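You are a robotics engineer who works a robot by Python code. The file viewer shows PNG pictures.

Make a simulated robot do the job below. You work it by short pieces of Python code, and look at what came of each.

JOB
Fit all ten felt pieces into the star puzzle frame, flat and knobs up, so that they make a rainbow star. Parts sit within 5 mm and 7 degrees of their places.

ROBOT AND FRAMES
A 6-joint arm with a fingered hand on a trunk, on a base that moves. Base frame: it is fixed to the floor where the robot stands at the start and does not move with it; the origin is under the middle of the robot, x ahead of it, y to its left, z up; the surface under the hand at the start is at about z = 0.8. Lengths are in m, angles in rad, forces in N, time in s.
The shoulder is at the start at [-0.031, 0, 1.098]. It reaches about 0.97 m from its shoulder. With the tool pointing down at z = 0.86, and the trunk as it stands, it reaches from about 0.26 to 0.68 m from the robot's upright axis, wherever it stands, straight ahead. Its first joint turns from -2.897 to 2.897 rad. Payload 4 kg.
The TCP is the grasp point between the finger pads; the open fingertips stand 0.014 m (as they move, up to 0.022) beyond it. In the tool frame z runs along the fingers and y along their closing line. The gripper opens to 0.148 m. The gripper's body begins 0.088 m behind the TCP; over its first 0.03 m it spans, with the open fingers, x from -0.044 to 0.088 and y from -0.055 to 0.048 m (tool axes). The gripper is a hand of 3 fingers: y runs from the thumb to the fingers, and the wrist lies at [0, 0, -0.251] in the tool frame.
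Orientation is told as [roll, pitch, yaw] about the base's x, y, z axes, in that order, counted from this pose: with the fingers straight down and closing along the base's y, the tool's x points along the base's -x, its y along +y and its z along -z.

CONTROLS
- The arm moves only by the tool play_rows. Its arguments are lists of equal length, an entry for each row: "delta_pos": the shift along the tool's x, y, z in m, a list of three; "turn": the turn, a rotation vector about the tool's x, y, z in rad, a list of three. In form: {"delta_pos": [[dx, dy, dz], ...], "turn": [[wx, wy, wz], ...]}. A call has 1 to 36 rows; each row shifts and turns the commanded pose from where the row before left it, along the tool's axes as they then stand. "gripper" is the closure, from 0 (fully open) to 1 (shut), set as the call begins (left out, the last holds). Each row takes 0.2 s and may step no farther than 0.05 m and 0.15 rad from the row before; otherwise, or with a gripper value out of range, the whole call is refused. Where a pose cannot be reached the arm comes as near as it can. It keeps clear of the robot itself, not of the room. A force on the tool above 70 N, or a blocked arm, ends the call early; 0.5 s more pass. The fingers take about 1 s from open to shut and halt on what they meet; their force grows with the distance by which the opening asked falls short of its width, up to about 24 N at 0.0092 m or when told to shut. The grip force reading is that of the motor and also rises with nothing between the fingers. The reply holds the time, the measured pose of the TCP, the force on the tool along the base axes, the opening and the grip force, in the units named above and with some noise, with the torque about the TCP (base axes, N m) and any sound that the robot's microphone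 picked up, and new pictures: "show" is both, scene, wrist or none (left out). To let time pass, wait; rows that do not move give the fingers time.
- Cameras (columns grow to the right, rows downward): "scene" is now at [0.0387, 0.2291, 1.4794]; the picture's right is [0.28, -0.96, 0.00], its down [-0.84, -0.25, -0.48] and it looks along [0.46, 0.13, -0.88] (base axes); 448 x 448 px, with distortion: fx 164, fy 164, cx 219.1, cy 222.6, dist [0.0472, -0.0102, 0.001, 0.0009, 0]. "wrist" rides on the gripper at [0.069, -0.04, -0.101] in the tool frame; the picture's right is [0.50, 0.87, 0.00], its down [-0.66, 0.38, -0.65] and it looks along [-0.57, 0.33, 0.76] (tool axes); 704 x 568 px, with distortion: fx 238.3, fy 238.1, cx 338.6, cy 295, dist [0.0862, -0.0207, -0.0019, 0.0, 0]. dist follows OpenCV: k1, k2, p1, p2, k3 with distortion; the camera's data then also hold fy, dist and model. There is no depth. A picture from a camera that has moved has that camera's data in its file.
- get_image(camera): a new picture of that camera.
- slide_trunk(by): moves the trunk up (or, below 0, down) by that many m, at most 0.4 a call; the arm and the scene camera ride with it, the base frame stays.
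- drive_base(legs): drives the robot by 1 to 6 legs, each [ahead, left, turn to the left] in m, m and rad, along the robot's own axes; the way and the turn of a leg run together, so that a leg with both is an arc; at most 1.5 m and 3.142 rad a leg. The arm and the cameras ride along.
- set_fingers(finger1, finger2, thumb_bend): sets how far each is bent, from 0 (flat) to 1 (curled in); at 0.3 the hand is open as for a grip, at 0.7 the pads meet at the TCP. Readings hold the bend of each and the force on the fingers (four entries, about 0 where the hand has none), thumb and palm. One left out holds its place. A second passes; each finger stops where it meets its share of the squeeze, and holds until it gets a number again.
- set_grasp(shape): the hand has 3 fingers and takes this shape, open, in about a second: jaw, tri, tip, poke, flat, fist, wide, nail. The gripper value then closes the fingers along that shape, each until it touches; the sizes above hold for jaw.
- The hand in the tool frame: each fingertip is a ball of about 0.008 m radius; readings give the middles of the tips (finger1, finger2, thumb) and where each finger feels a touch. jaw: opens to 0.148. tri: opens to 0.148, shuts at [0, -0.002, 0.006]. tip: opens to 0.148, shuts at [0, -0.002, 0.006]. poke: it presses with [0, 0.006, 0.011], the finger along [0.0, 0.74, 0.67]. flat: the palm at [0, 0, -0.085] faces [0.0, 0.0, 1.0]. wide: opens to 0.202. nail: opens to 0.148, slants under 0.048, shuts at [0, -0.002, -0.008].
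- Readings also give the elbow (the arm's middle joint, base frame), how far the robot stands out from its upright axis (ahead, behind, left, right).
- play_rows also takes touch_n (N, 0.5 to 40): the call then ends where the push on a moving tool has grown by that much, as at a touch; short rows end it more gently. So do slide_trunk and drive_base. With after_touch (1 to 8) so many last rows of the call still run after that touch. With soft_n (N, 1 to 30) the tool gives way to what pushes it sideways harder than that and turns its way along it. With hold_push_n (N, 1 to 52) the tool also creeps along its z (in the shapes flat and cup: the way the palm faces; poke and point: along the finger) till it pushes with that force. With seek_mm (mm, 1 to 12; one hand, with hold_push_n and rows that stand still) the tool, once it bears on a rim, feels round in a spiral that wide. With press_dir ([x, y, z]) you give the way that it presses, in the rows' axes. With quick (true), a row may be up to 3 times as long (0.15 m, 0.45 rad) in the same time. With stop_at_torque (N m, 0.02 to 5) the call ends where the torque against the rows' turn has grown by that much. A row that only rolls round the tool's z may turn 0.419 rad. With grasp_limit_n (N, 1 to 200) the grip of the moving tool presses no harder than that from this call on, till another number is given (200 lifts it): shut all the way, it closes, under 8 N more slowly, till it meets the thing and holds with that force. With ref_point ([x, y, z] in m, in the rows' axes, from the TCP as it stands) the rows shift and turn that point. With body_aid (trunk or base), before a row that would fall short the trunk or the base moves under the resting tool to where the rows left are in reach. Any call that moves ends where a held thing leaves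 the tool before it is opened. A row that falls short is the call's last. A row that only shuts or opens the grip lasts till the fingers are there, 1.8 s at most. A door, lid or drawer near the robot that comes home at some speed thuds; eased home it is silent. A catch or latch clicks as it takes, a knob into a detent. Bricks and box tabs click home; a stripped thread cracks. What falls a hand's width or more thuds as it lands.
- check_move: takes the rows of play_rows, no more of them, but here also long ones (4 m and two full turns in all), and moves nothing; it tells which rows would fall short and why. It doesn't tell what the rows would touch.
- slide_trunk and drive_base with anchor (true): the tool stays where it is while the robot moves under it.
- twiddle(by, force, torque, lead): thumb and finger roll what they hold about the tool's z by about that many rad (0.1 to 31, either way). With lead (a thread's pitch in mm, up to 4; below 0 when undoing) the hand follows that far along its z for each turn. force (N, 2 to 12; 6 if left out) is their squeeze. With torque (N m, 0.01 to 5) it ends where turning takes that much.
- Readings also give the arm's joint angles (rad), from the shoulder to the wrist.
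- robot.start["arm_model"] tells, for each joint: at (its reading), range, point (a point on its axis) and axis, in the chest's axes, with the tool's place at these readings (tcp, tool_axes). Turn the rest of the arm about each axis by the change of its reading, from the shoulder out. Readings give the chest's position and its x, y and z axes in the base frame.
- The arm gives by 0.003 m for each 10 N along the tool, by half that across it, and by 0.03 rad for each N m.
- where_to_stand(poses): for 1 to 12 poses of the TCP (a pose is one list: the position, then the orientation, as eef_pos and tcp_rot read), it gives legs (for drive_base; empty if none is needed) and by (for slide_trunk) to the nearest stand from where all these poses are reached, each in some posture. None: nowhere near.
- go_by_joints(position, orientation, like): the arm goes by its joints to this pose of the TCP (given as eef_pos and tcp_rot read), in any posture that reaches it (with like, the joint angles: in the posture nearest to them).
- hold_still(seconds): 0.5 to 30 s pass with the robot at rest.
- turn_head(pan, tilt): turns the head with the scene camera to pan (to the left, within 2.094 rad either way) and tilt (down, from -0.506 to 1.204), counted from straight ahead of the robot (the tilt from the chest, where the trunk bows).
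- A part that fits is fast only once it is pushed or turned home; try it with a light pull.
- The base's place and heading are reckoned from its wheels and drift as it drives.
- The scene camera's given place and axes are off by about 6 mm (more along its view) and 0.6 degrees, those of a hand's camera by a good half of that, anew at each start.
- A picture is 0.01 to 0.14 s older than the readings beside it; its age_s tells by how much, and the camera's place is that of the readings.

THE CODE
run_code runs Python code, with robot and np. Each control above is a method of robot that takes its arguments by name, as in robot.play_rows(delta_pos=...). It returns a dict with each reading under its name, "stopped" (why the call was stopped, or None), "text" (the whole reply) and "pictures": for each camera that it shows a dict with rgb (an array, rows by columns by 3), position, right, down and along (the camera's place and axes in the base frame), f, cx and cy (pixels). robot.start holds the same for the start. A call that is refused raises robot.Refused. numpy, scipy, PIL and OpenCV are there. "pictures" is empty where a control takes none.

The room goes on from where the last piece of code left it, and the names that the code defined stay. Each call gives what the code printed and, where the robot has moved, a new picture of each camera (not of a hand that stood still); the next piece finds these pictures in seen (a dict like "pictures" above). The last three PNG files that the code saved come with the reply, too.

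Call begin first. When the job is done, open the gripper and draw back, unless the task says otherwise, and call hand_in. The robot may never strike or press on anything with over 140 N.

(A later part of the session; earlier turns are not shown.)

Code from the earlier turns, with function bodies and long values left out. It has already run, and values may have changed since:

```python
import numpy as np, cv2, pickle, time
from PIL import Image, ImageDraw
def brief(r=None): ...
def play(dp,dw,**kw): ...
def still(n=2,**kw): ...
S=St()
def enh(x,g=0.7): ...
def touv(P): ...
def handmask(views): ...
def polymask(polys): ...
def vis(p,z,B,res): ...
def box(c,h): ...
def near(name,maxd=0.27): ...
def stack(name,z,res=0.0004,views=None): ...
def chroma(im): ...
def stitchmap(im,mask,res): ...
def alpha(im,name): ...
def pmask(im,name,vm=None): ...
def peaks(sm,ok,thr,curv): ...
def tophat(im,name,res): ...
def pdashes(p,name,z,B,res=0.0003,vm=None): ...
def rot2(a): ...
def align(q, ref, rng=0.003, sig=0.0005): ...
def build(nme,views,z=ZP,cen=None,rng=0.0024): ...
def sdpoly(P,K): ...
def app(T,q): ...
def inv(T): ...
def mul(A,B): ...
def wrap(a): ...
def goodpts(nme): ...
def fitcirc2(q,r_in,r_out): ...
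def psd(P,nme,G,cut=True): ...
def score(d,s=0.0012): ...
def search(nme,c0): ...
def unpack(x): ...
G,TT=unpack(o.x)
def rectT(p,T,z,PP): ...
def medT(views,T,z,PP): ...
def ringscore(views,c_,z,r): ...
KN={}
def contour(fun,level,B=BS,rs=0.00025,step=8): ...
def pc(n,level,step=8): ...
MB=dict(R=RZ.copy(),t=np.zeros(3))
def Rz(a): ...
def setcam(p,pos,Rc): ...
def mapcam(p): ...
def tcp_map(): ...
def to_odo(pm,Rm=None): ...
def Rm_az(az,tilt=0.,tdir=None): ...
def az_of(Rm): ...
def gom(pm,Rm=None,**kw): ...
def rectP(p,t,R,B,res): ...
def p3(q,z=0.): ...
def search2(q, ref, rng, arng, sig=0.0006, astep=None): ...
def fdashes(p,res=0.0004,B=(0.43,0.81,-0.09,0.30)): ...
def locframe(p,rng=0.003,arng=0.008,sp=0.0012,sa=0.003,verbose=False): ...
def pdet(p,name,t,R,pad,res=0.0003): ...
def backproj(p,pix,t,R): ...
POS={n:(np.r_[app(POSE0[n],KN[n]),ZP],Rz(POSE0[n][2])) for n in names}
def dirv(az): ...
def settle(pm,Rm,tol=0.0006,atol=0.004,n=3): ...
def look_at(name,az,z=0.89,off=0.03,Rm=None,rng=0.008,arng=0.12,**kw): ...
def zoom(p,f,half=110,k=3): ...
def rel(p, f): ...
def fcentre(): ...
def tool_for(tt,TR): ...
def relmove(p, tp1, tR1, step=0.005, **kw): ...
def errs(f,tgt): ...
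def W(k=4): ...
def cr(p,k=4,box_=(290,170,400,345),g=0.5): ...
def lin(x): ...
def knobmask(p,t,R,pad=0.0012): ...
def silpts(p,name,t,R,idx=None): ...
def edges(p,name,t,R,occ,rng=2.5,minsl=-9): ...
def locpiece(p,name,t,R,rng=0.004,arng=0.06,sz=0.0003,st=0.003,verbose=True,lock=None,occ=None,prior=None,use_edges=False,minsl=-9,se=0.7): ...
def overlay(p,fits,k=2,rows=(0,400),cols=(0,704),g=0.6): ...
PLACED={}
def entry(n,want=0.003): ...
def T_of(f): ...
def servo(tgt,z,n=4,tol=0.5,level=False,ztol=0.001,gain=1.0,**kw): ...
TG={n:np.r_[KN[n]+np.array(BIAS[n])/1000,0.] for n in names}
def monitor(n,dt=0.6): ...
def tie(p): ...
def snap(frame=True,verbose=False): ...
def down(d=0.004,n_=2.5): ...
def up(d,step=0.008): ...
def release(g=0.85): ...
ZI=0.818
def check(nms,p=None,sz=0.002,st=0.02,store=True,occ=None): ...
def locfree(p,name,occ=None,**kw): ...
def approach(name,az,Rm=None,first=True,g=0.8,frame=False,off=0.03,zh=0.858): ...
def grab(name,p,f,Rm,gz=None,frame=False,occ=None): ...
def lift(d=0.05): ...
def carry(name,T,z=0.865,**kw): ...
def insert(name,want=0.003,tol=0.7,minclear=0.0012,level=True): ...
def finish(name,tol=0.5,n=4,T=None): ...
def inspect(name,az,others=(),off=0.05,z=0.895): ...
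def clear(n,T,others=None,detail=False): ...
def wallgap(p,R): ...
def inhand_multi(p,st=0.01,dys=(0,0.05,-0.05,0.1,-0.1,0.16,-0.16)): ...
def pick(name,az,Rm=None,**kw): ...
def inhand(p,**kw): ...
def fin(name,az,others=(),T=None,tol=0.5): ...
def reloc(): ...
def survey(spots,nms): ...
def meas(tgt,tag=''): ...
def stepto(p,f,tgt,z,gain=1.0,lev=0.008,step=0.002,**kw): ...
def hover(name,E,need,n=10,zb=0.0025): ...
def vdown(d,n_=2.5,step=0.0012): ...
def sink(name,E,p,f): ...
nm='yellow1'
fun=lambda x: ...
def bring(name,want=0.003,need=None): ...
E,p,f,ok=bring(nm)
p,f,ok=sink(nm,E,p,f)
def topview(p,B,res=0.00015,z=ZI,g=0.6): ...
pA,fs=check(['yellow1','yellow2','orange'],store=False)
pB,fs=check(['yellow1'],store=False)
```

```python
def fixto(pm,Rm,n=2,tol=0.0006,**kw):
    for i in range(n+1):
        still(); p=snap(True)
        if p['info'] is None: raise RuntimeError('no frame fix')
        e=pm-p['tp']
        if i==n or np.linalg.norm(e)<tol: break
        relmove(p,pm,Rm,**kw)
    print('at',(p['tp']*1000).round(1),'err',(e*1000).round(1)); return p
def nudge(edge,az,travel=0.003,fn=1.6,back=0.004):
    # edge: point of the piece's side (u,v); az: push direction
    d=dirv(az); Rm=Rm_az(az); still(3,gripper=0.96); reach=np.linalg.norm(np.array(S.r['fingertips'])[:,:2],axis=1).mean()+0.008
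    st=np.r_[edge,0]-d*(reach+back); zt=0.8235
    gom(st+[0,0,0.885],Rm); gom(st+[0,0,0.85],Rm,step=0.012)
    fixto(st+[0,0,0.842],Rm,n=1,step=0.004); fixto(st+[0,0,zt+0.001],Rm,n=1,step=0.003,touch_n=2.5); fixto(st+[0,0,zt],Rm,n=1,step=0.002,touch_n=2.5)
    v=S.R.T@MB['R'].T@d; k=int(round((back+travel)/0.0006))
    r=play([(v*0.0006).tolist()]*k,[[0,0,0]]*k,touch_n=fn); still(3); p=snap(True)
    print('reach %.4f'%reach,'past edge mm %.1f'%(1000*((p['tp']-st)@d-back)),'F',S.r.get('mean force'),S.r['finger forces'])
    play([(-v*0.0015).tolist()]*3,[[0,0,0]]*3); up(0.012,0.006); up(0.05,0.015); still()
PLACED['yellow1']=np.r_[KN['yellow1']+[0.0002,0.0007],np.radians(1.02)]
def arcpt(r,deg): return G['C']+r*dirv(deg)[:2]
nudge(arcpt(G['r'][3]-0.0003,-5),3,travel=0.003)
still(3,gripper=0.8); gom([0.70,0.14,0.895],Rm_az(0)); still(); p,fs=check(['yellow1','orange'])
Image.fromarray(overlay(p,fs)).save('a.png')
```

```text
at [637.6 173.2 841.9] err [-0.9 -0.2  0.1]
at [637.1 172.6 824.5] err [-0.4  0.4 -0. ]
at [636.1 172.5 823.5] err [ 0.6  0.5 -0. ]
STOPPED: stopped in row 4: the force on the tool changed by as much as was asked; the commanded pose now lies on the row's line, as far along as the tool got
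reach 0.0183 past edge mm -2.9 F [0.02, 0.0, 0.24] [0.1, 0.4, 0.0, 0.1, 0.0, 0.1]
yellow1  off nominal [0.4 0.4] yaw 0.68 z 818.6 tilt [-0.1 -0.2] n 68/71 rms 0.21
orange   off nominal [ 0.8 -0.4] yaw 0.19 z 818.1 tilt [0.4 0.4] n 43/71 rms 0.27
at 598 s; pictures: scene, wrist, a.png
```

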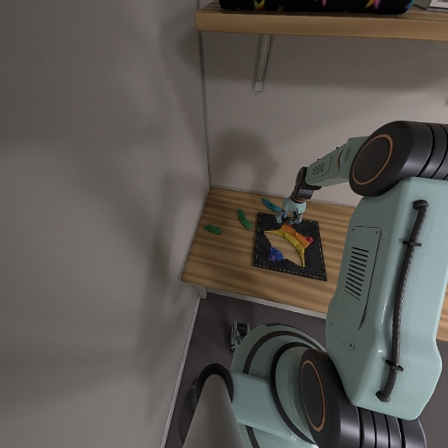

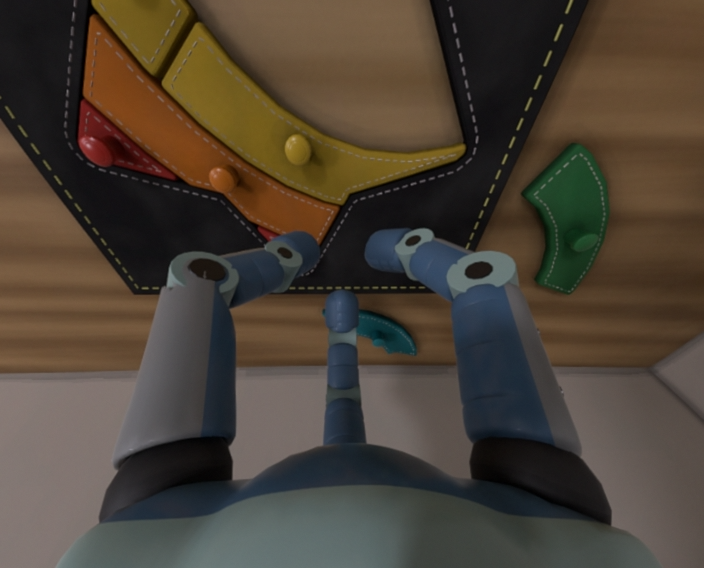

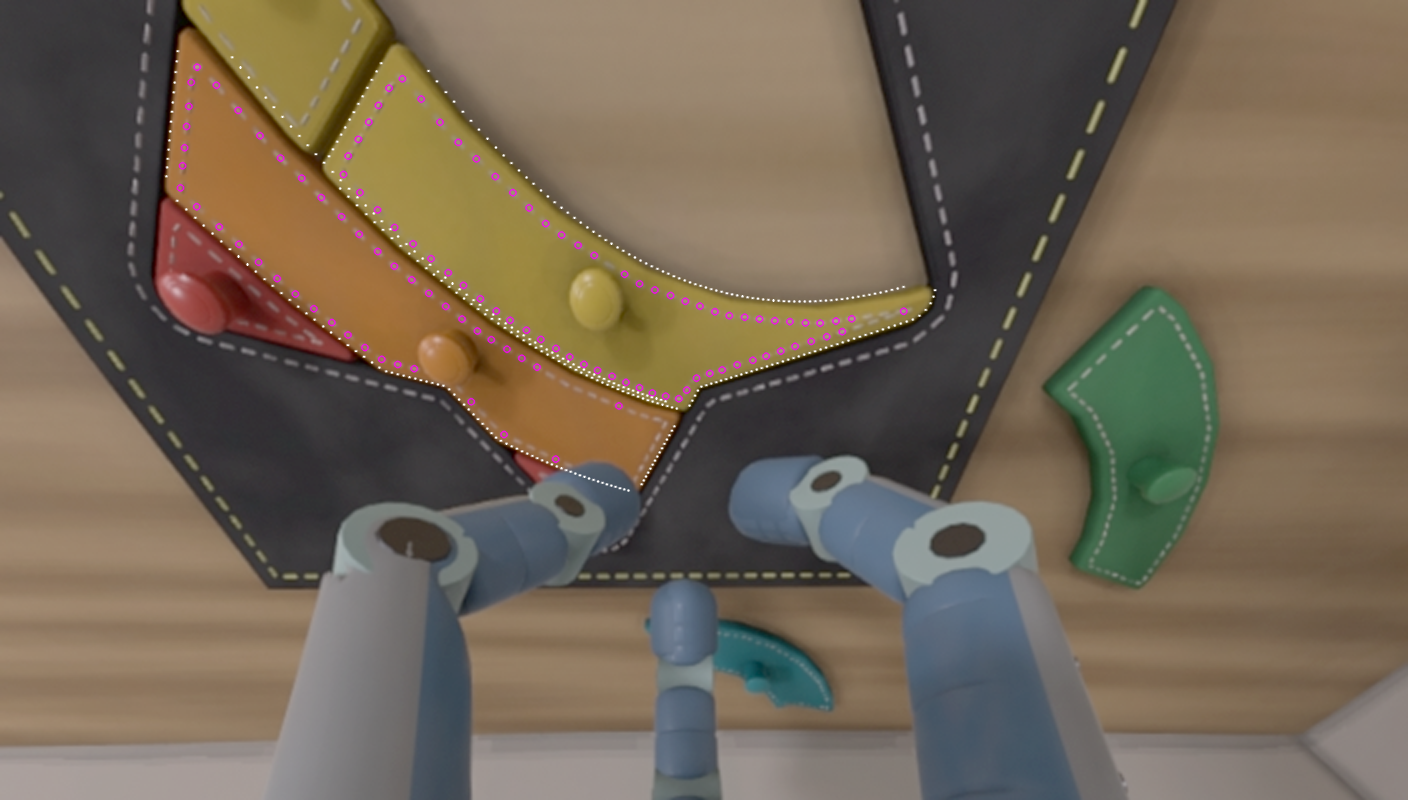

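```python
def nudge(edge,az,travel=0.003,fn=1.3,back=0.003,zt=0.8235):
    d=dirv(az); Rm=Rm_az(az); still(3,gripper=0.96); reach=0.0215
    st=np.r_[edge,0]-d*(reach+back)
    gom(st+[0,0,0.885],Rm); gom(st+[0,0,0.85],Rm,step=0.012)
    fixto(st+[0,0,0.842],Rm,n=1,step=0.004); fixto(st+[0,0,zt+0.001],Rm,n=1,step=0.003,touch_n=3); p=fixto(st+[0,0,zt],Rm,n=1,step=0.002,touch_n=3)
    v=S.R.T@MB['R'].T@d
    for i in range(14):
        pe=(p['tp']-st)@d-back; ff=[S.r['finger forces'][k] for k in (0,1,4)]; print('  past edge %.1f z %.1f'%(1000*pe,1000*p['tp'][2]),ff,S.r.get('mean force'))
        if max(ff)>fn or pe>travel: break
        play([(v*(0.001 if pe<-0.0015 and max(ff)<0.3 else 0.0005)).tolist(),[0,0,0],[0,0,0]],[[0,0,0]]*3); p=snap(True)
    play([(-v*0.0015).tolist()]*2,[[0,0,0]]*2); up(0.012,0.006); up(0.05,0.015); still()
nudge(arcpt(G['r'][3]+0.0003,-5),3,travel=0.003)
still(3,gripper=0.8); gom([0.70,0.14,0.895],Rm_az(0)); still(); p,fs=check(['yellow1','orange']); print(clear('yellow1',PLACED['yellow1'],detail=True))
Image.fromarray(overlay(p,fs)).save('a.png')
```

```text
at [636.1 172.8 842.2] err [-0.9  0.  -0.2]
at [634.8 172.5 823.6] err [0.4 0.3 0.9]
at [634.8 172.5 823.7] err [ 0.4  0.3 -0.2]
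  past edge -3.4 z 823.7 [0.0, 0.0, 0.0] [-0.24, -0.02, 0.07]
  past edge -2.3 z 823.7 [0.0, 0.0, 0.0] [-0.63, -0.19, 0.01]
  past edge -1.2 z 823.6 [0.0, 0.0, 0.1] [0.08, -0.01, -0.12]
  past edge -1.2 z 823.6 [0.0, 0.0, 0.1] [0.02, 0.18, -0.38]
  past edge -0.3 z 823.7 [0.0, 0.3, 0.0] [-0.23, 0.18, 0.24]
  past edge -0.3 z 823.7 [0.0, 0.2, 0.1] [-0.85, -0.03, 0.44]
  past edge 0.3 z 823.3 [0.0, 0.7, 0.0] [-0.32, -0.42, 0.69]
  past edge 0.2 z 823.2 [0.0, 0.8, 0.0] [-0.57, -0.51, 0.77]
  past edge 1.0 z 823.6 [0.0, 2.0, 0.1] [-1.05, 0.4, 0.92]
yellow1  off nominal [0.7 0.4] yaw 0.17 z 818.5 tilt [-0.2 -0.1] n 68/71 rms 0.19
orange   off nominal [ 0.8 -0.4] yaw 0.18 z 818.1 tilt [0.6 0.4] n 38/71 rms 0.22
{'frame': 0.6, 'yellow2': 1.6, 'orange': 0.9}
at 619 s; pictures: scene, wrist, a.png
```

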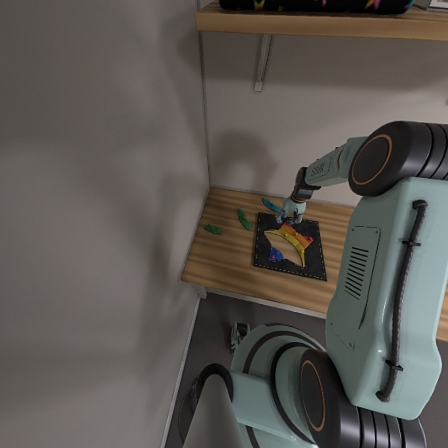

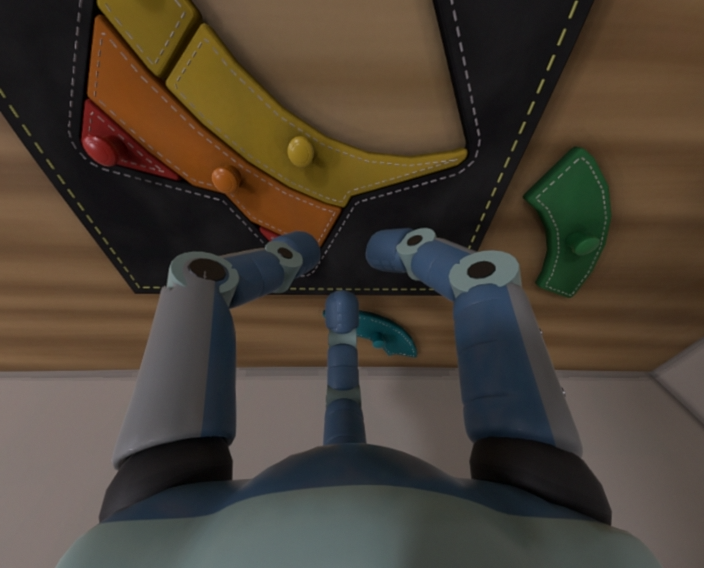

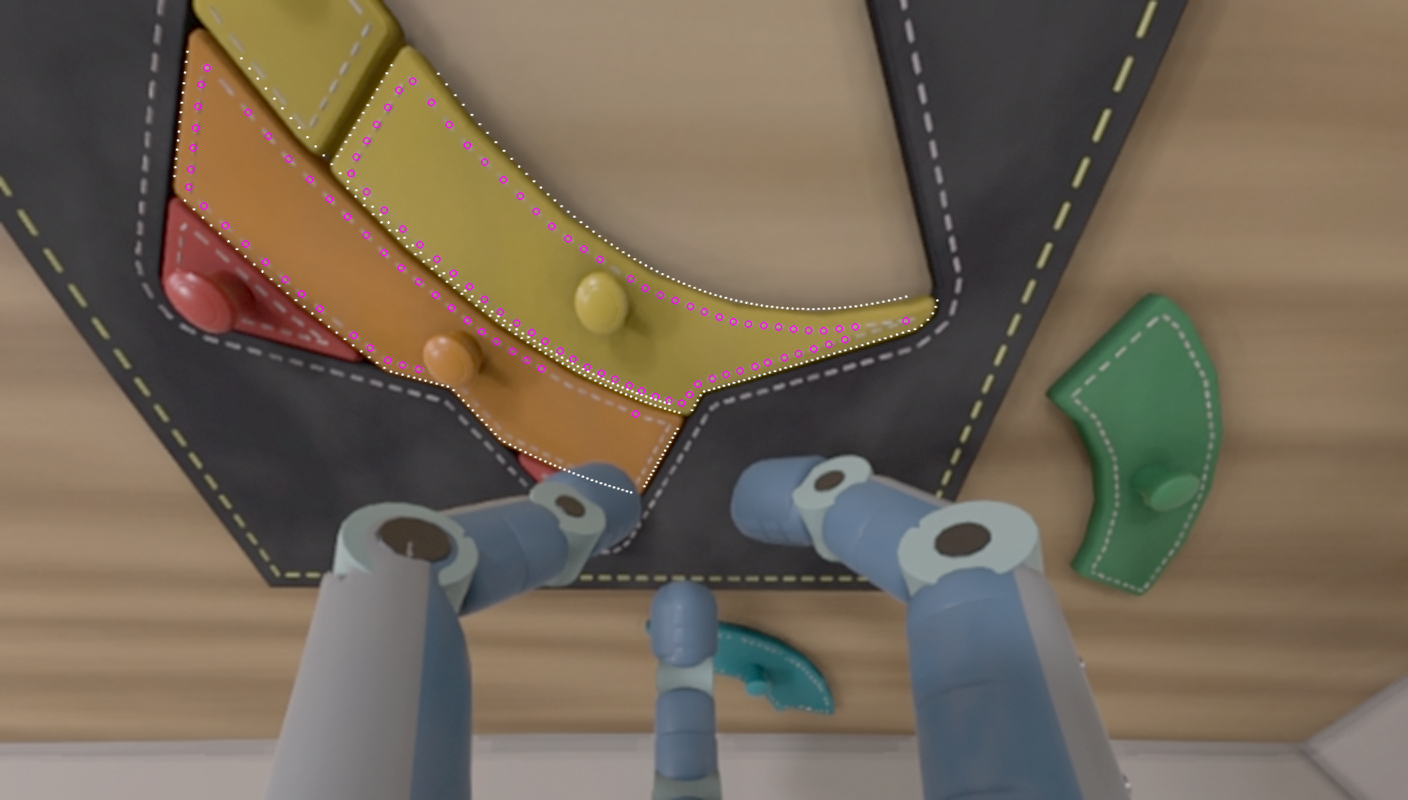

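```python
RH=0.0080
nm='teal'; t=POS[nm][0]; Rm=Rm_az(44)
gom([0.78,0.17,0.895],Rm); gom(t+[0,0,0.08],Rm,step=0.015)
p,f=pick(nm,44,Rm,first=False); brief()
tp,tR=tcp_map(); gom([0.74,0.16,0.885],tR,step=0.02)
print(clear(nm,TG[nm],detail=True)); E=entry(nm)
```

```text
teal t(mm) [849.1 186.9 809.9] yaw -173.67 tilt [0.1 0.1] n 41+0/58 e 0 rms 0.18 sd [0.06 0.04 0.17 0.2  0.21 0.06]
teal t(mm) [849.2 186.4 810.6] yaw -173.67 tilt [-0.2  0.1] n 30+0/58 e 89 rms 0.16 sd [0.05 0.04 0.13 0.15 0.2  0.05]
   to go [ 0.1  0.4 -1.2]
teal t(mm) [849.8 186.2 811.2] yaw -173.70 tilt [-0.4 -0.1] n 31+0/58 e 87 rms 0.16 sd [0.05 0.04 0.12 0.15 0.19 0.05]
   to go [ 0.3 -0.7 -0.1]
teal t(mm) [850.7 184.1 810.5] yaw -173.64 tilt [-0.3  0. ] n 31+0/58 e 87 rms 0.16 sd [0.05 0.04 0.12 0.15 0.19 0.05]
   to go [ 0.3 -0.7  0.7]
grip 0.0122 [5.3, 5.4, 0.1, 0.0, 5.4, 0.0] [-0.09, 0.05, -0.07]
teal t(mm) [850.1 185.3 811.3] yaw -177.35 tilt [ 0.1 -0.7] n 29+0/58 e 82 rms 0.19 sd [0.05 0.04 0.13 0.18 0.24 0.05]
   in hand [-0.4  0.8 15.2] normal [-0.  -0.8] yaw 11.36
   turned by the grip -3.7
teal t(mm) [848.3 185.3 859.3] yaw -176.74 tilt [0.6 0. ] n 28+0/58 e 80 rms 0.22 sd [0.05 0.04 0.13 0.19 0.27 0.05]
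   in hand [-0.1  0.7 15.4] normal [-0.7 -0.2] yaw 10.73
held 0.0118 [5.5, 5.5, 0.1, 0.0, 5.1, 0.0]
t 634.4 p [0.7839, 0.3701, 0.8753] rot [-0.002, -0.002, 0.472] F [-0.9, 0.7, 0.0] w 0.0118 gf 6.8 q [-0.073, 1.175, 0.0, 0.756, -0.007, 1.124, -1.751]
{'frame': 0.2, 'blue': 1.0}
entry teal [ 4.3 -3.6  0. ] {'frame': 3.3, 'blue': 5.6}
at 636 s; pictures: scene, wrist, a.png
```

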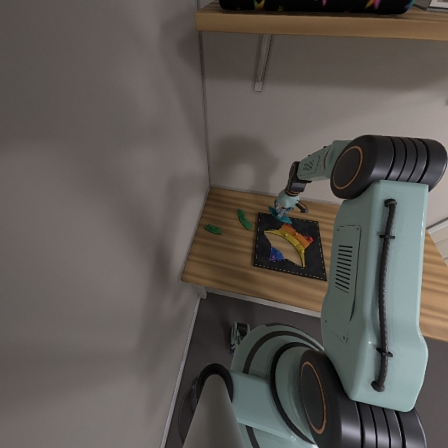

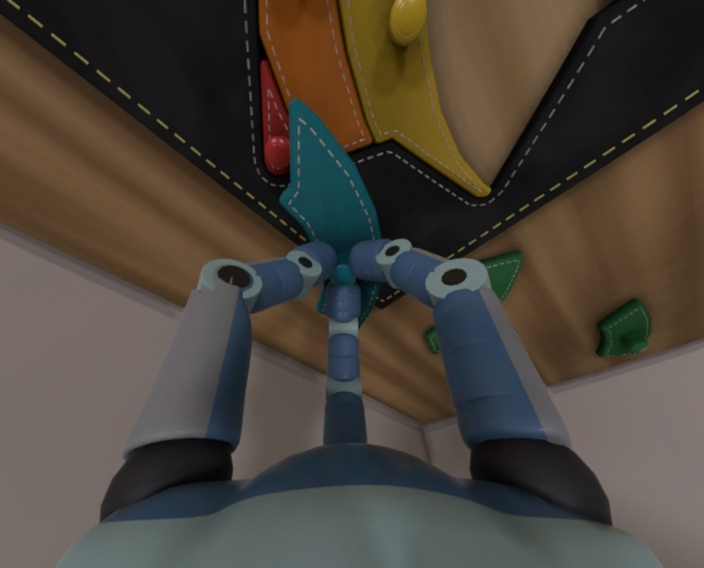

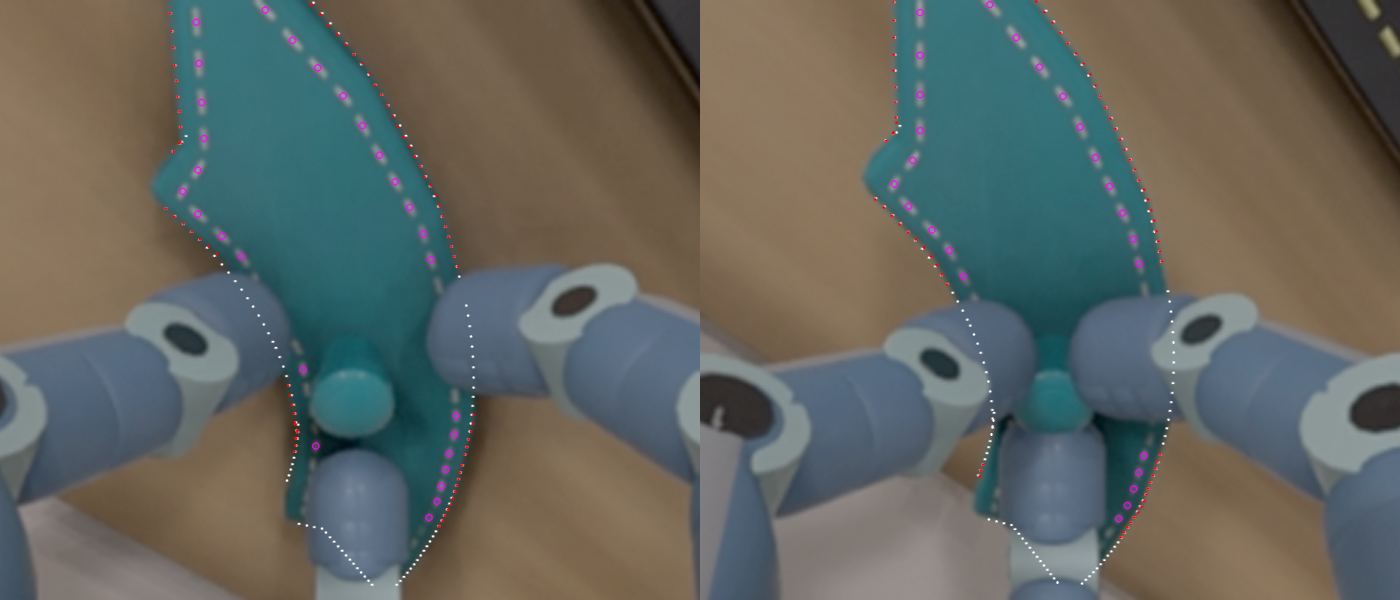

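```python
E,p,f,ok=bring(nm,need=2.2)
if ok: p,f,ok=sink(nm,E,p,f); print(ok)
Image.fromarray(overlay(p,[f])).save('a.png')
```

```text
entry teal [ 4.3 -3.6  0. ] {'frame': 3.3, 'blue': 5.6}
t 643.1 p [0.5376, 0.2602, 0.8817] rot [-0.004, -0.002, -2.728] F [0.3, 0.2, 0.2] w 0.0118 gf 7.1 q [0.01, 0.578, 0.0, 2.075, 0.012, 0.408, 1.351]
 d [0.33 0.74] yaw -0.46 worst 1.08 bot [855.  855.5] tilt [-0.5  0.4] n 28 68 115 {'frame': 2.5, 'blue': 4.6} F [-0.57, 0.06, -0.12]
 d [-0.4  -0.35] yaw 0.06 worst 0.56 bot [838.9 839. ] tilt [-0.2  0.1] n 28 72 110 {'frame': 2.8, 'blue': 5.3} F [-0.12, 0.14, -0.27]
h0 d [-0.53  0.42] yaw 0.05 worst 0.72 bot [823.3 823.5] tilt [-0.1  0.2] n 28 71 110 {'frame': 3.0, 'blue': 5.1} F [0.37, 0.01, -0.02]
h1 d [-0.5   0.45] yaw 0.05 worst 0.7 bot [820.2 820.4] tilt [-0.2  0.2] n 28 70 108 {'frame': 3.0, 'blue': 5.1} F [0.12, 0.04, -0.39]
True
s0 d [0.47 0.11] yaw -0.71 worst 1.38 bot [815.5 817.4] tilt [-0.1  1.1] n 29 77 107 {'frame': 3.1, 'blue': 5.1} F [-0.18, -0.13, -0.26]
s1 d [-0.7   0.07] yaw -0.07 worst 0.86 bot [810.7 812.9] tilt [0.6 0.6] n 29 76 105 {'frame': 2.7, 'blue': 5.1} F [0.03, -0.6, -0.21]
s2 d [-0.06  0.21] yaw -0.19 worst 0.47 bot [807.9 809.5] tilt [0.8 0.2] n 29 80 103 {'frame': 3.1, 'blue': 5.2} F [-0.05, -0.5, -0.32]
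True
at 652 s; pictures: scene, wrist, a.png
```

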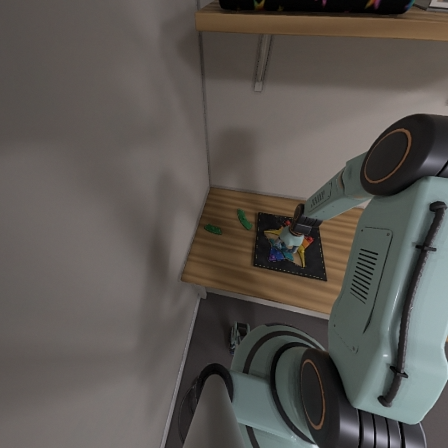

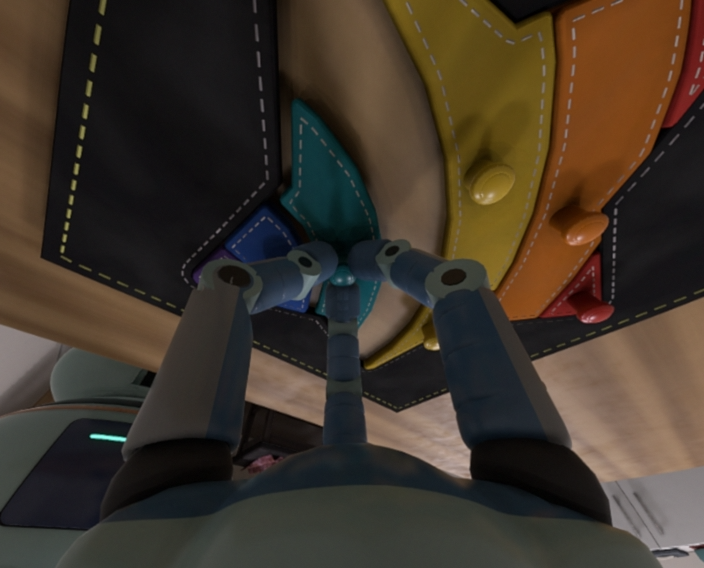

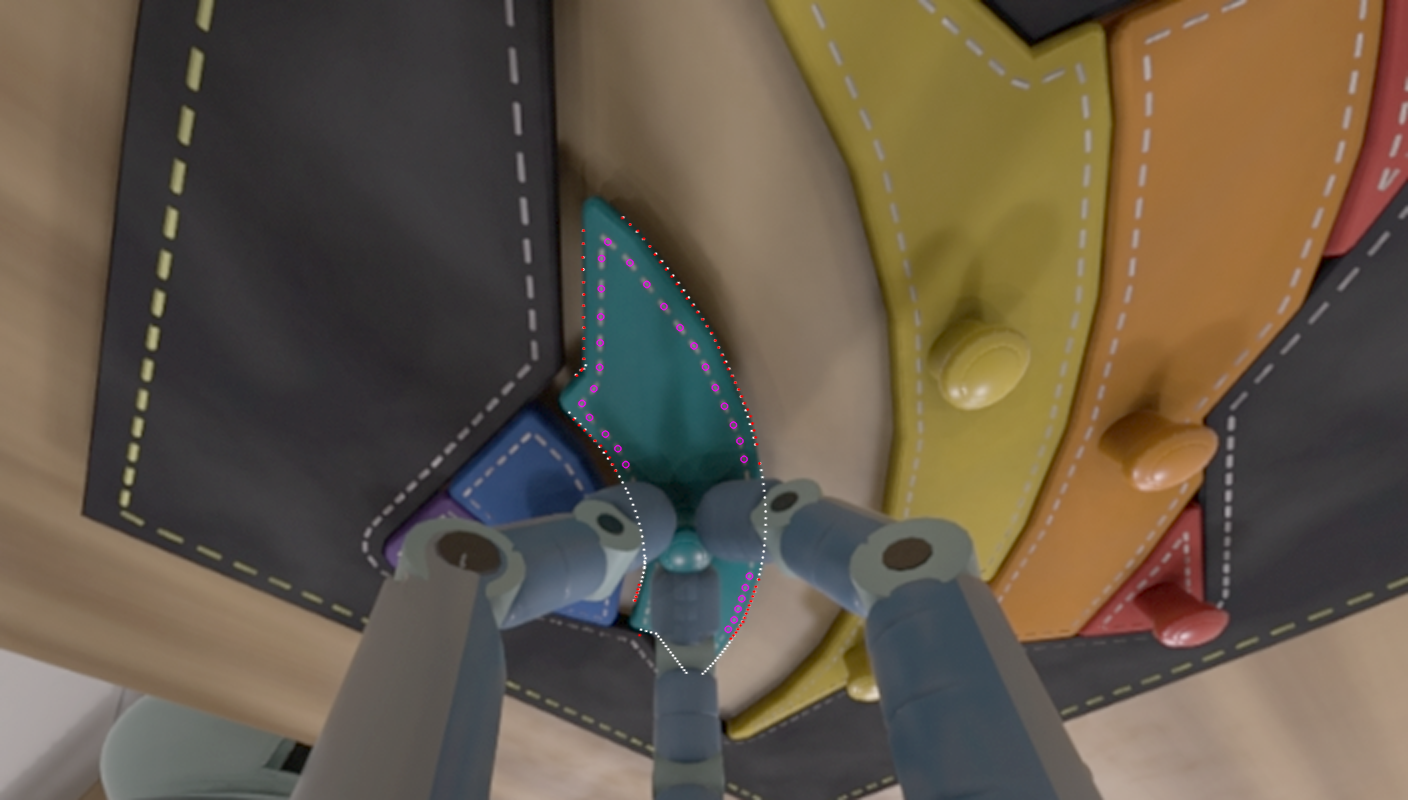

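```python
TG[nm]=np.r_[KN[nm]+np.array([-0.65,0.55])/1000,0.]
fin(nm,-130,['blue','purple'],tol=0.6)
if S.r['grip_width']>0.02:
    p=survey([(0.62,0.15,10),(0.60,0.08,-50),(0.56,0.07,-110),(0.60,0.12,-170),(0.65,0.14,-90)],['teal','blue','purple','yellow1','yellow2','orange'])
    for n in ('green1','green2'): print(n,clear(n,TG[n],detail=True))
```

```text
0 d [ 4.36 -3.45] yaw -0.2 worst 5.69 bot [807.9 809.5] tilt [0.7 0.2] n 29 80 103 hand [-0.4  0.7 15.5] {'frame': 3.1, 'blue': 5.2} F [-0.05, -0.5, -0.32]
1 d [0.23 0.23] yaw -0.15 worst 0.27 bot [808.4 810.5] tilt [0.6 0.5] n 29 65 104 hand [-0.4  0.8 15.5] {'frame': 0.0, 'blue': 0.6} F [0.34, -0.43, 0.03]
STOPPED: stopped in row 4: the force on the tool changed by as much as was asked; the commanded pose now lies on the row's line, as far along as the tool got
mean F [0.04, -0.03, 1.19] [-0.01, 0.01, 0.01]
0 d [0.22 0.2 ] yaw -0.17 worst 0.35 bot [807.9 809.2] tilt [ 0.8 -0.1] n 29 63 101 hand [-0.3  0.7 15.2] {'frame': 0.0, 'blue': 0.6} F [0.04, -0.03, 1.19]
open 0.022 [0.1, 0.0, 0.0, 0.0, 0.0, 0.0]
teal     off nominal [-0.3  0.8] yaw -0.06 z 818.4 tilt [0.1 0.1] n 51/58 rms 0.22
blue     off nominal [-0.8  0.6] yaw 0.12 z 818.5 tilt [0.6 0.3] n 34/34 rms 0.22
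purple   off nominal [-0.6  0.5] yaw -1.05 z 818.3 tilt [-0.  -0.6] n 12/15 rms 0.32
{'frame': 0.1, 'blue': 0.7}
teal     5 off [-0.36  0.77] yaw -0.03 spread [0.1  0.07 0.04]
blue     4 off [-0.94  0.6 ] yaw 0.11 spread [0.13 0.09 0.01]
purple   2 off [-0.79  0.51] yaw -1.18 spread [0.13 0.14 0.01]
yellow1  5 off [0.83 0.34] yaw 0.10 spread [0.08 0.1  0.07]
yellow2  3 off [ 0.41 -0.83] yaw 0.18 spread [0.08 0.05 0.09]
orange   1 off [ 0.74 -0.33] yaw 0.37 spread [0. 0. 0.]
green1 {'frame': 0.9, 'yellow2': 1.6, 'yellow1': 1.1, 'teal': 1.5}
green2 {'frame': 0.9, 'yellow1': 1.4, 'teal': 1.0}
at 678 s; pictures: scene, wrist, a.png, b.png
```

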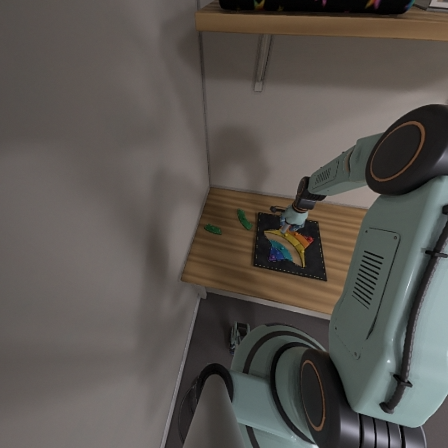

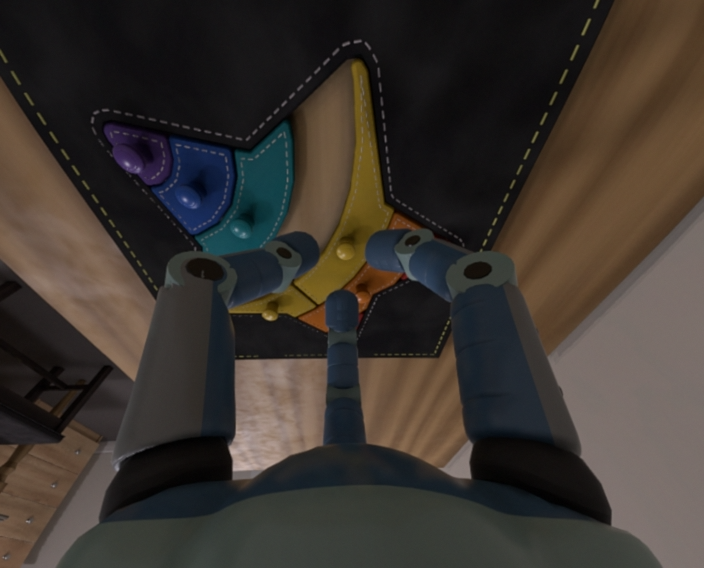

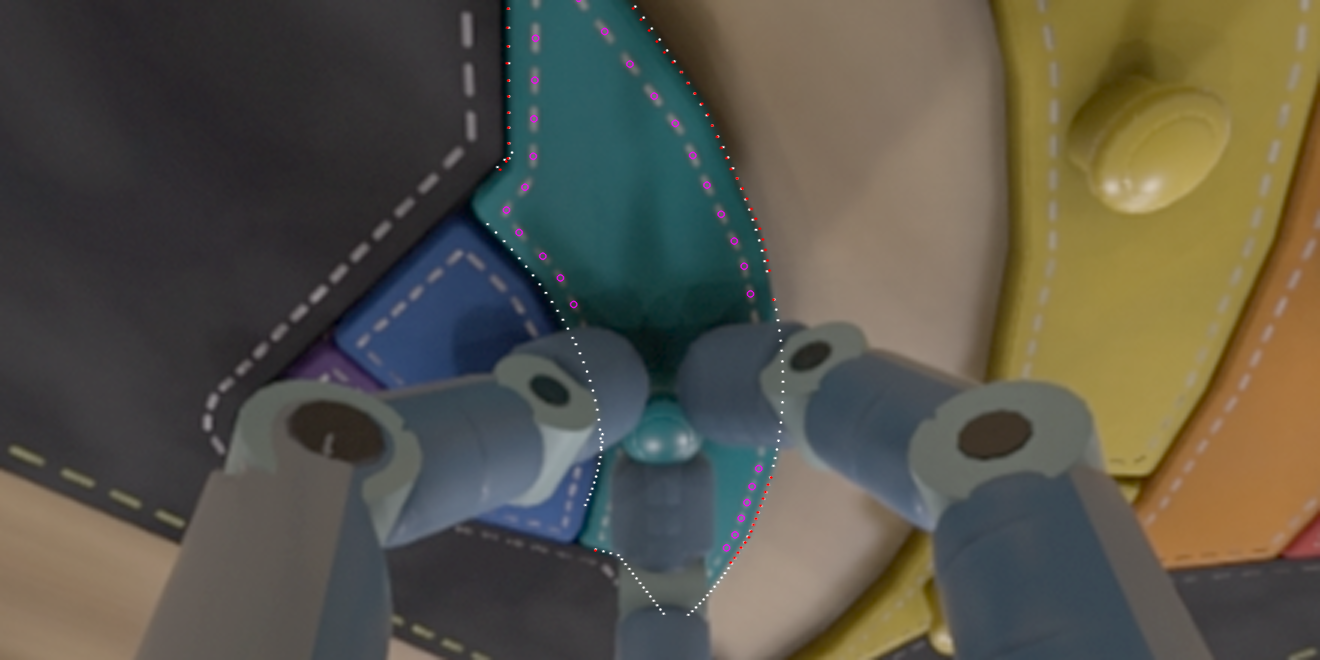

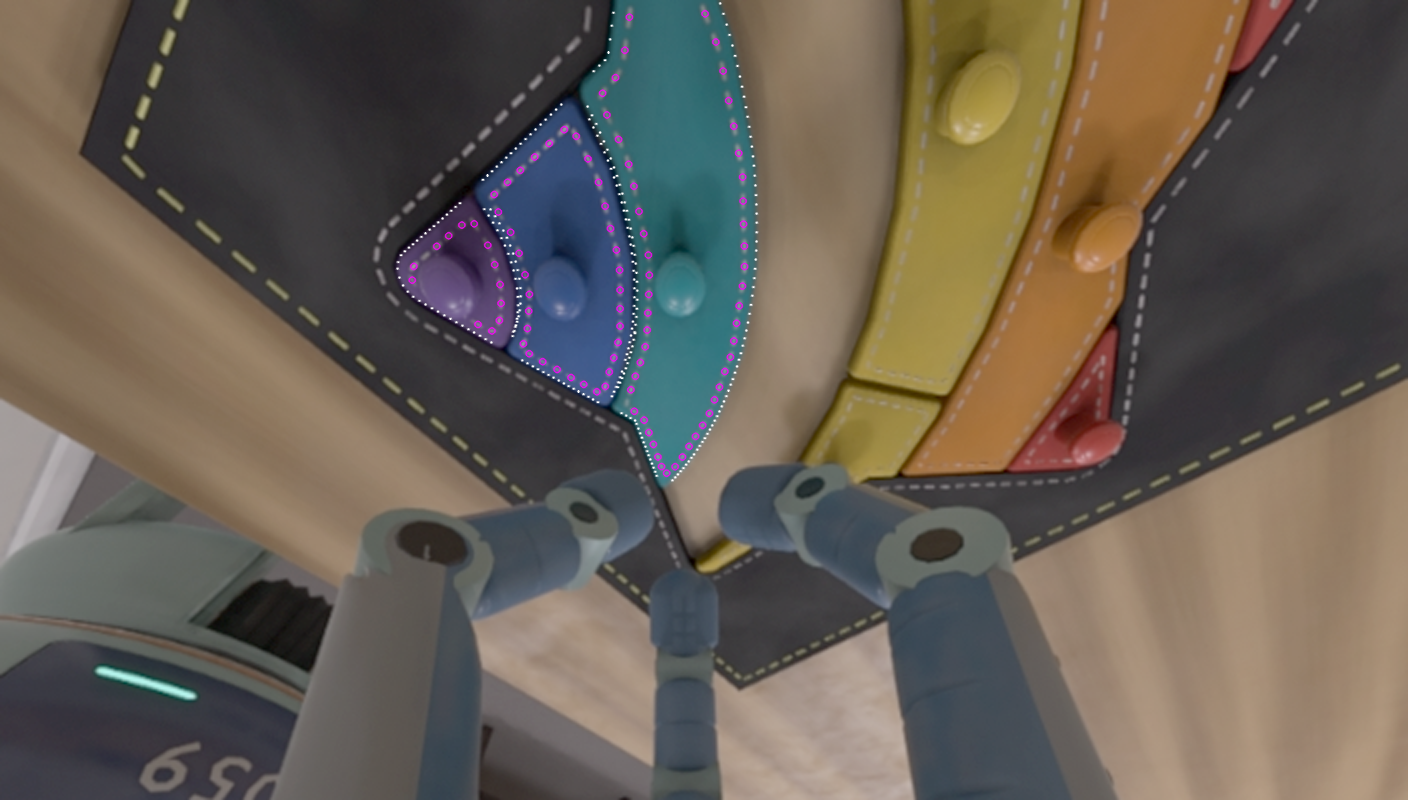

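```python
nm='green1'; gom([0.70,0.26,0.90],Rm_az(0))
p,f=pick(nm,55); brief()
E,p,f,ok=bring(nm,want=0.0013,need=0.9)
```

```text
green1 t(mm) [722.9 330.6 810.8] yaw -179.89 tilt [-0.2 -0. ] n 52+0/62 e 0 rms 0.17 sd [0.03 0.03 0.12 0.23 0.2  0.04]
green1 t(mm) [723.7 331.2 810. ] yaw -179.92 tilt [-0.  0.] n 45+0/62 e 0 rms 0.21 sd [0.03 0.06 0.16 0.21 0.15 0.05]
green1 t(mm) [724.  330.5 809.2] yaw -179.88 tilt [-0.1  0. ] n 45+0/62 e 92 rms 0.17 sd [0.03 0.04 0.1  0.16 0.12 0.04]
   to go [ 0.3 -0.8 -0.5]
green1 t(mm) [724.1 330.7 810.4] yaw -179.88 tilt [-0.1 -0.2] n 44+0/62 e 92 rms 0.21 sd [0.03 0.04 0.1  0.17 0.12 0.04]
   to go [ 0.1  0.2 -0.6]
grip 0.0145 [5.1, 5.0, 0.0, 0.0, 5.1, 0.1] [0.06, 0.04, 0.17]
green1 t(mm) [723.2 331.5 811.6] yaw -176.66 tilt [ 0.1 -0.4] n 35+0/62 e 82 rms 0.17 sd [0.03 0.04 0.1  0.21 0.15 0.04]
   in hand [-0.2  0.5 16.4] normal [-0.3 -0.5] yaw 21.86
   turned by the grip 3.2
green1 t(mm) [723.6 332.4 860.3] yaw -176.66 tilt [ 0.1 -0.8] n 35+0/62 e 82 rms 0.23 sd [0.03 0.04 0.11 0.24 0.16 0.04]
   in hand [-0.2  0.5 16.3] normal [-0.1 -0.8] yaw 21.91
held 0.0144 [5.0, 5.0, 0.0, 0.0, 5.3, 0.0]
t 694.2 p [0.6302, 0.4849, 0.8782] rot [0.0, -0.006, 0.669] F [0.2, -0.4, -0.6] w 0.0144 gf 7.0 q [-0.332, 0.881, 0.0, 1.395, -0.038, 0.782, -1.665]
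entry green1 [0.7 0.5 0.9] {'frame': 1.5, 'yellow2': 1.7, 'yellow1': 1.3, 'teal': 1.3}
t 701.0 p [0.5421, 0.2115, 0.8806] rot [0.003, -0.002, -2.529] F [-0.1, -0.1, -0.3] w 0.0142 gf 7.2 q [0.119, 0.574, 0.0, 2.084, 0.016, 0.4, 1.04]
 d [-0.69  0.13] yaw 1.72 worst 2.38 bot [853.1 855.2] tilt [-0.6  1.7] n 33 70 96 {'frame': 1.6, 'yellow2': -0.0, 'yellow1': 2.2, 'teal': -1.2} F [-0.14, -0.01, -0.63]
 d [-0.38  1.06] yaw -0.87 worst 2.23 bot [838.3 839.1] tilt [0.1 0.5] n 35 51 94 {'frame': 0.2, 'yellow2': 2.6, 'yellow1': 1.4, 'teal': -0.3} F [0.13, 0.04, -0.24]
h0 d [-0.09  0.51] yaw 0.22 worst 0.78 bot [823.5 823.8] tilt [0.1 0. ] n 35 49 94 {'frame': 1.4, 'yellow2': 2.1, 'yellow1': 1.8, 'teal': 0.7} F [-0.18, 0.08, -0.02]
h1 d [-0.08 -0.24] yaw -1.25 worst 1.78 bot [820.  821.4] tilt [ 0.4 -1.2] n 35 61 93 {'frame': 0.6, 'yellow2': 1.3, 'yellow1': 0.1, 'teal': 0.6} F [-0.22, 0.07, -0.15]
h2 d [-0.18 -0.31] yaw 0.93 worst 1.45 bot [820.1 820.8] tilt [0.3 0. ] n 35 47 93 {'frame': 1.9, 'yellow2': 0.4, 'yellow1': 1.4, 'teal': 0.3} F [0.18, 0.14, 0.27]
h3 d [-0.16 -0.37] yaw -0.06 worst 0.47 bot [820.  820.8] tilt [ 0.4 -0.1] n 35 53 89 {'frame': 1.5, 'yellow2': 1.5, 'yellow1': 1.0, 'teal': 1.4} F [-0.1, -0.32, -0.11]
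True
at 708 s; pictures: scene, wrist, a.png
```

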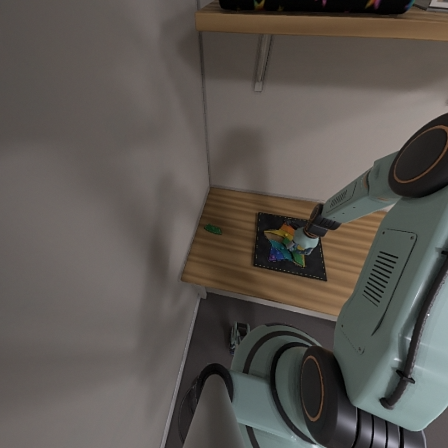

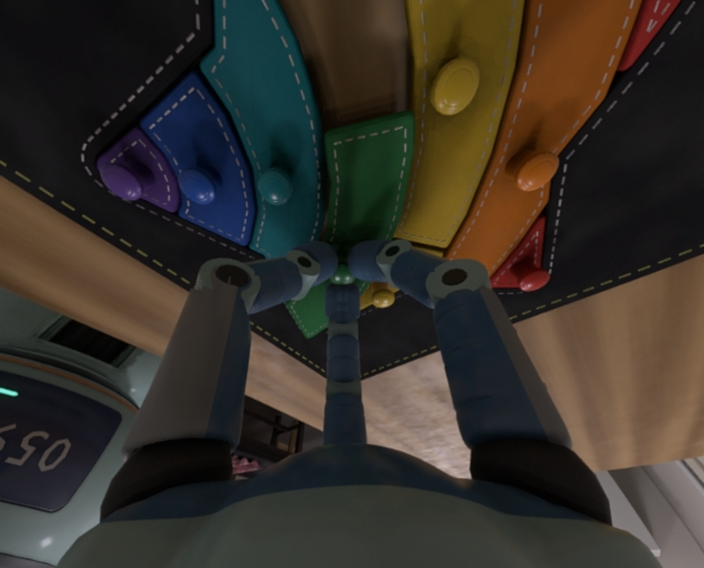

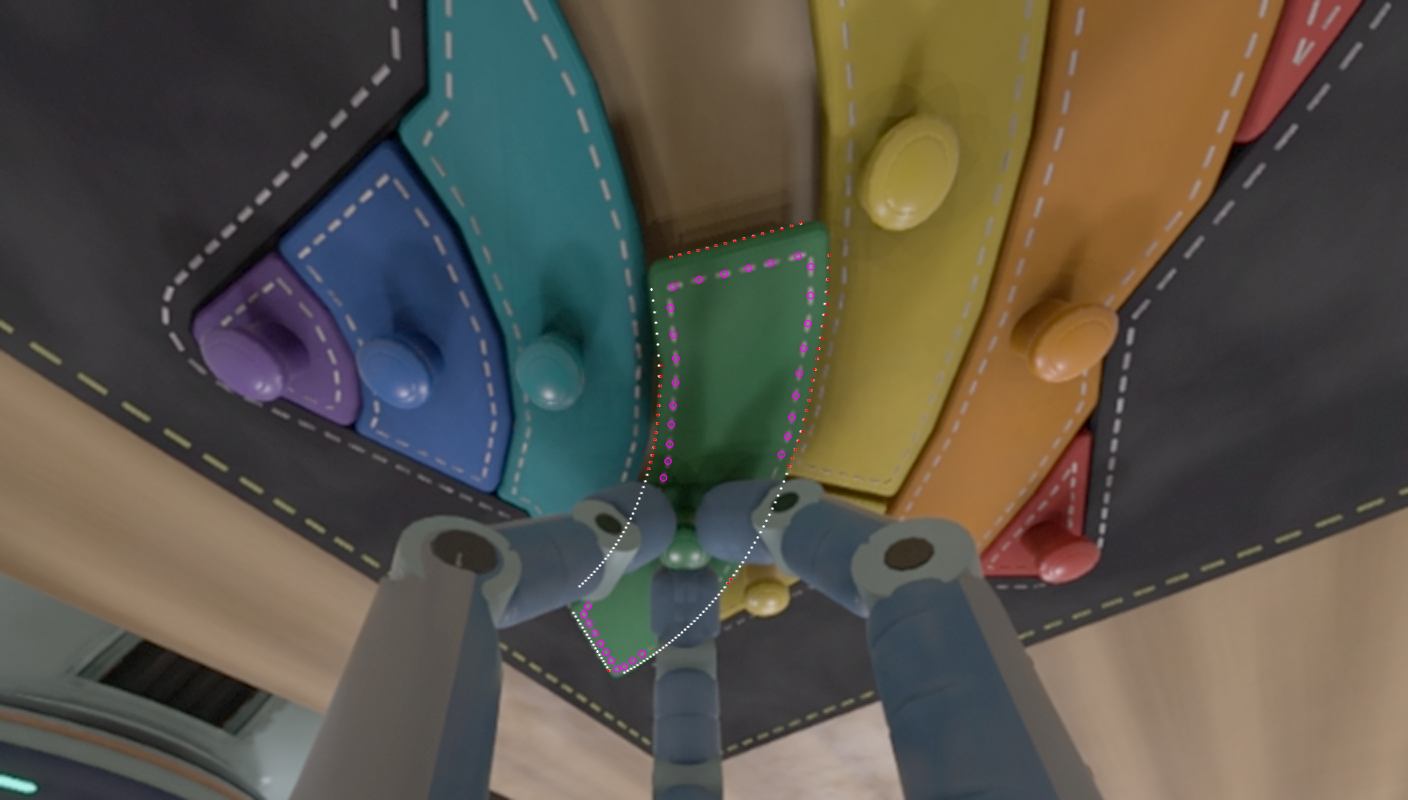

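```python
p,f,ok=sink(nm,E,p,f); print(ok)
Image.fromarray(overlay(p,[f])).save('a.png')
```

```text
s0 d [-0.05 -0.42] yaw -0.1 worst 0.52 bot [816.6 817.1] tilt [ 0.3 -0.1] n 35 70 96 {'frame': 1.6, 'yellow2': 1.4, 'yellow1': 0.9, 'teal': 1.5} F [0.21, -0.05, -0.27]
s1 d [-0.24 -0.43] yaw -0.09 worst 0.64 bot [810.4 811.6] tilt [0.4 0.2] n 35 79 94 {'frame': 1.4, 'yellow2': 1.5, 'yellow1': 1.0, 'teal': 1.4} F [0.05, -0.21, -0.27]
s2 d [ 0.13 -0.24] yaw 0.43 worst 0.99 bot [809.8 811.8] tilt [0.2 1. ] n 25 76 94 {'frame': 1.9, 'yellow2': 1.1, 'yellow1': 1.1, 'teal': 1.1} F [-0.12, -0.03, -0.18]
s3 d [ 0.05 -0.41] yaw 0.99 worst 1.84 bot [807.6 808.8] tilt [-0.1  0.8] n 35 52 89 {'frame': 2.1, 'yellow2': 0.3, 'yellow1': 1.2, 'teal': 0.5} F [0.01, -0.32, 0.25]
True
at 713 s; pictures: scene, wrist, a.png
```

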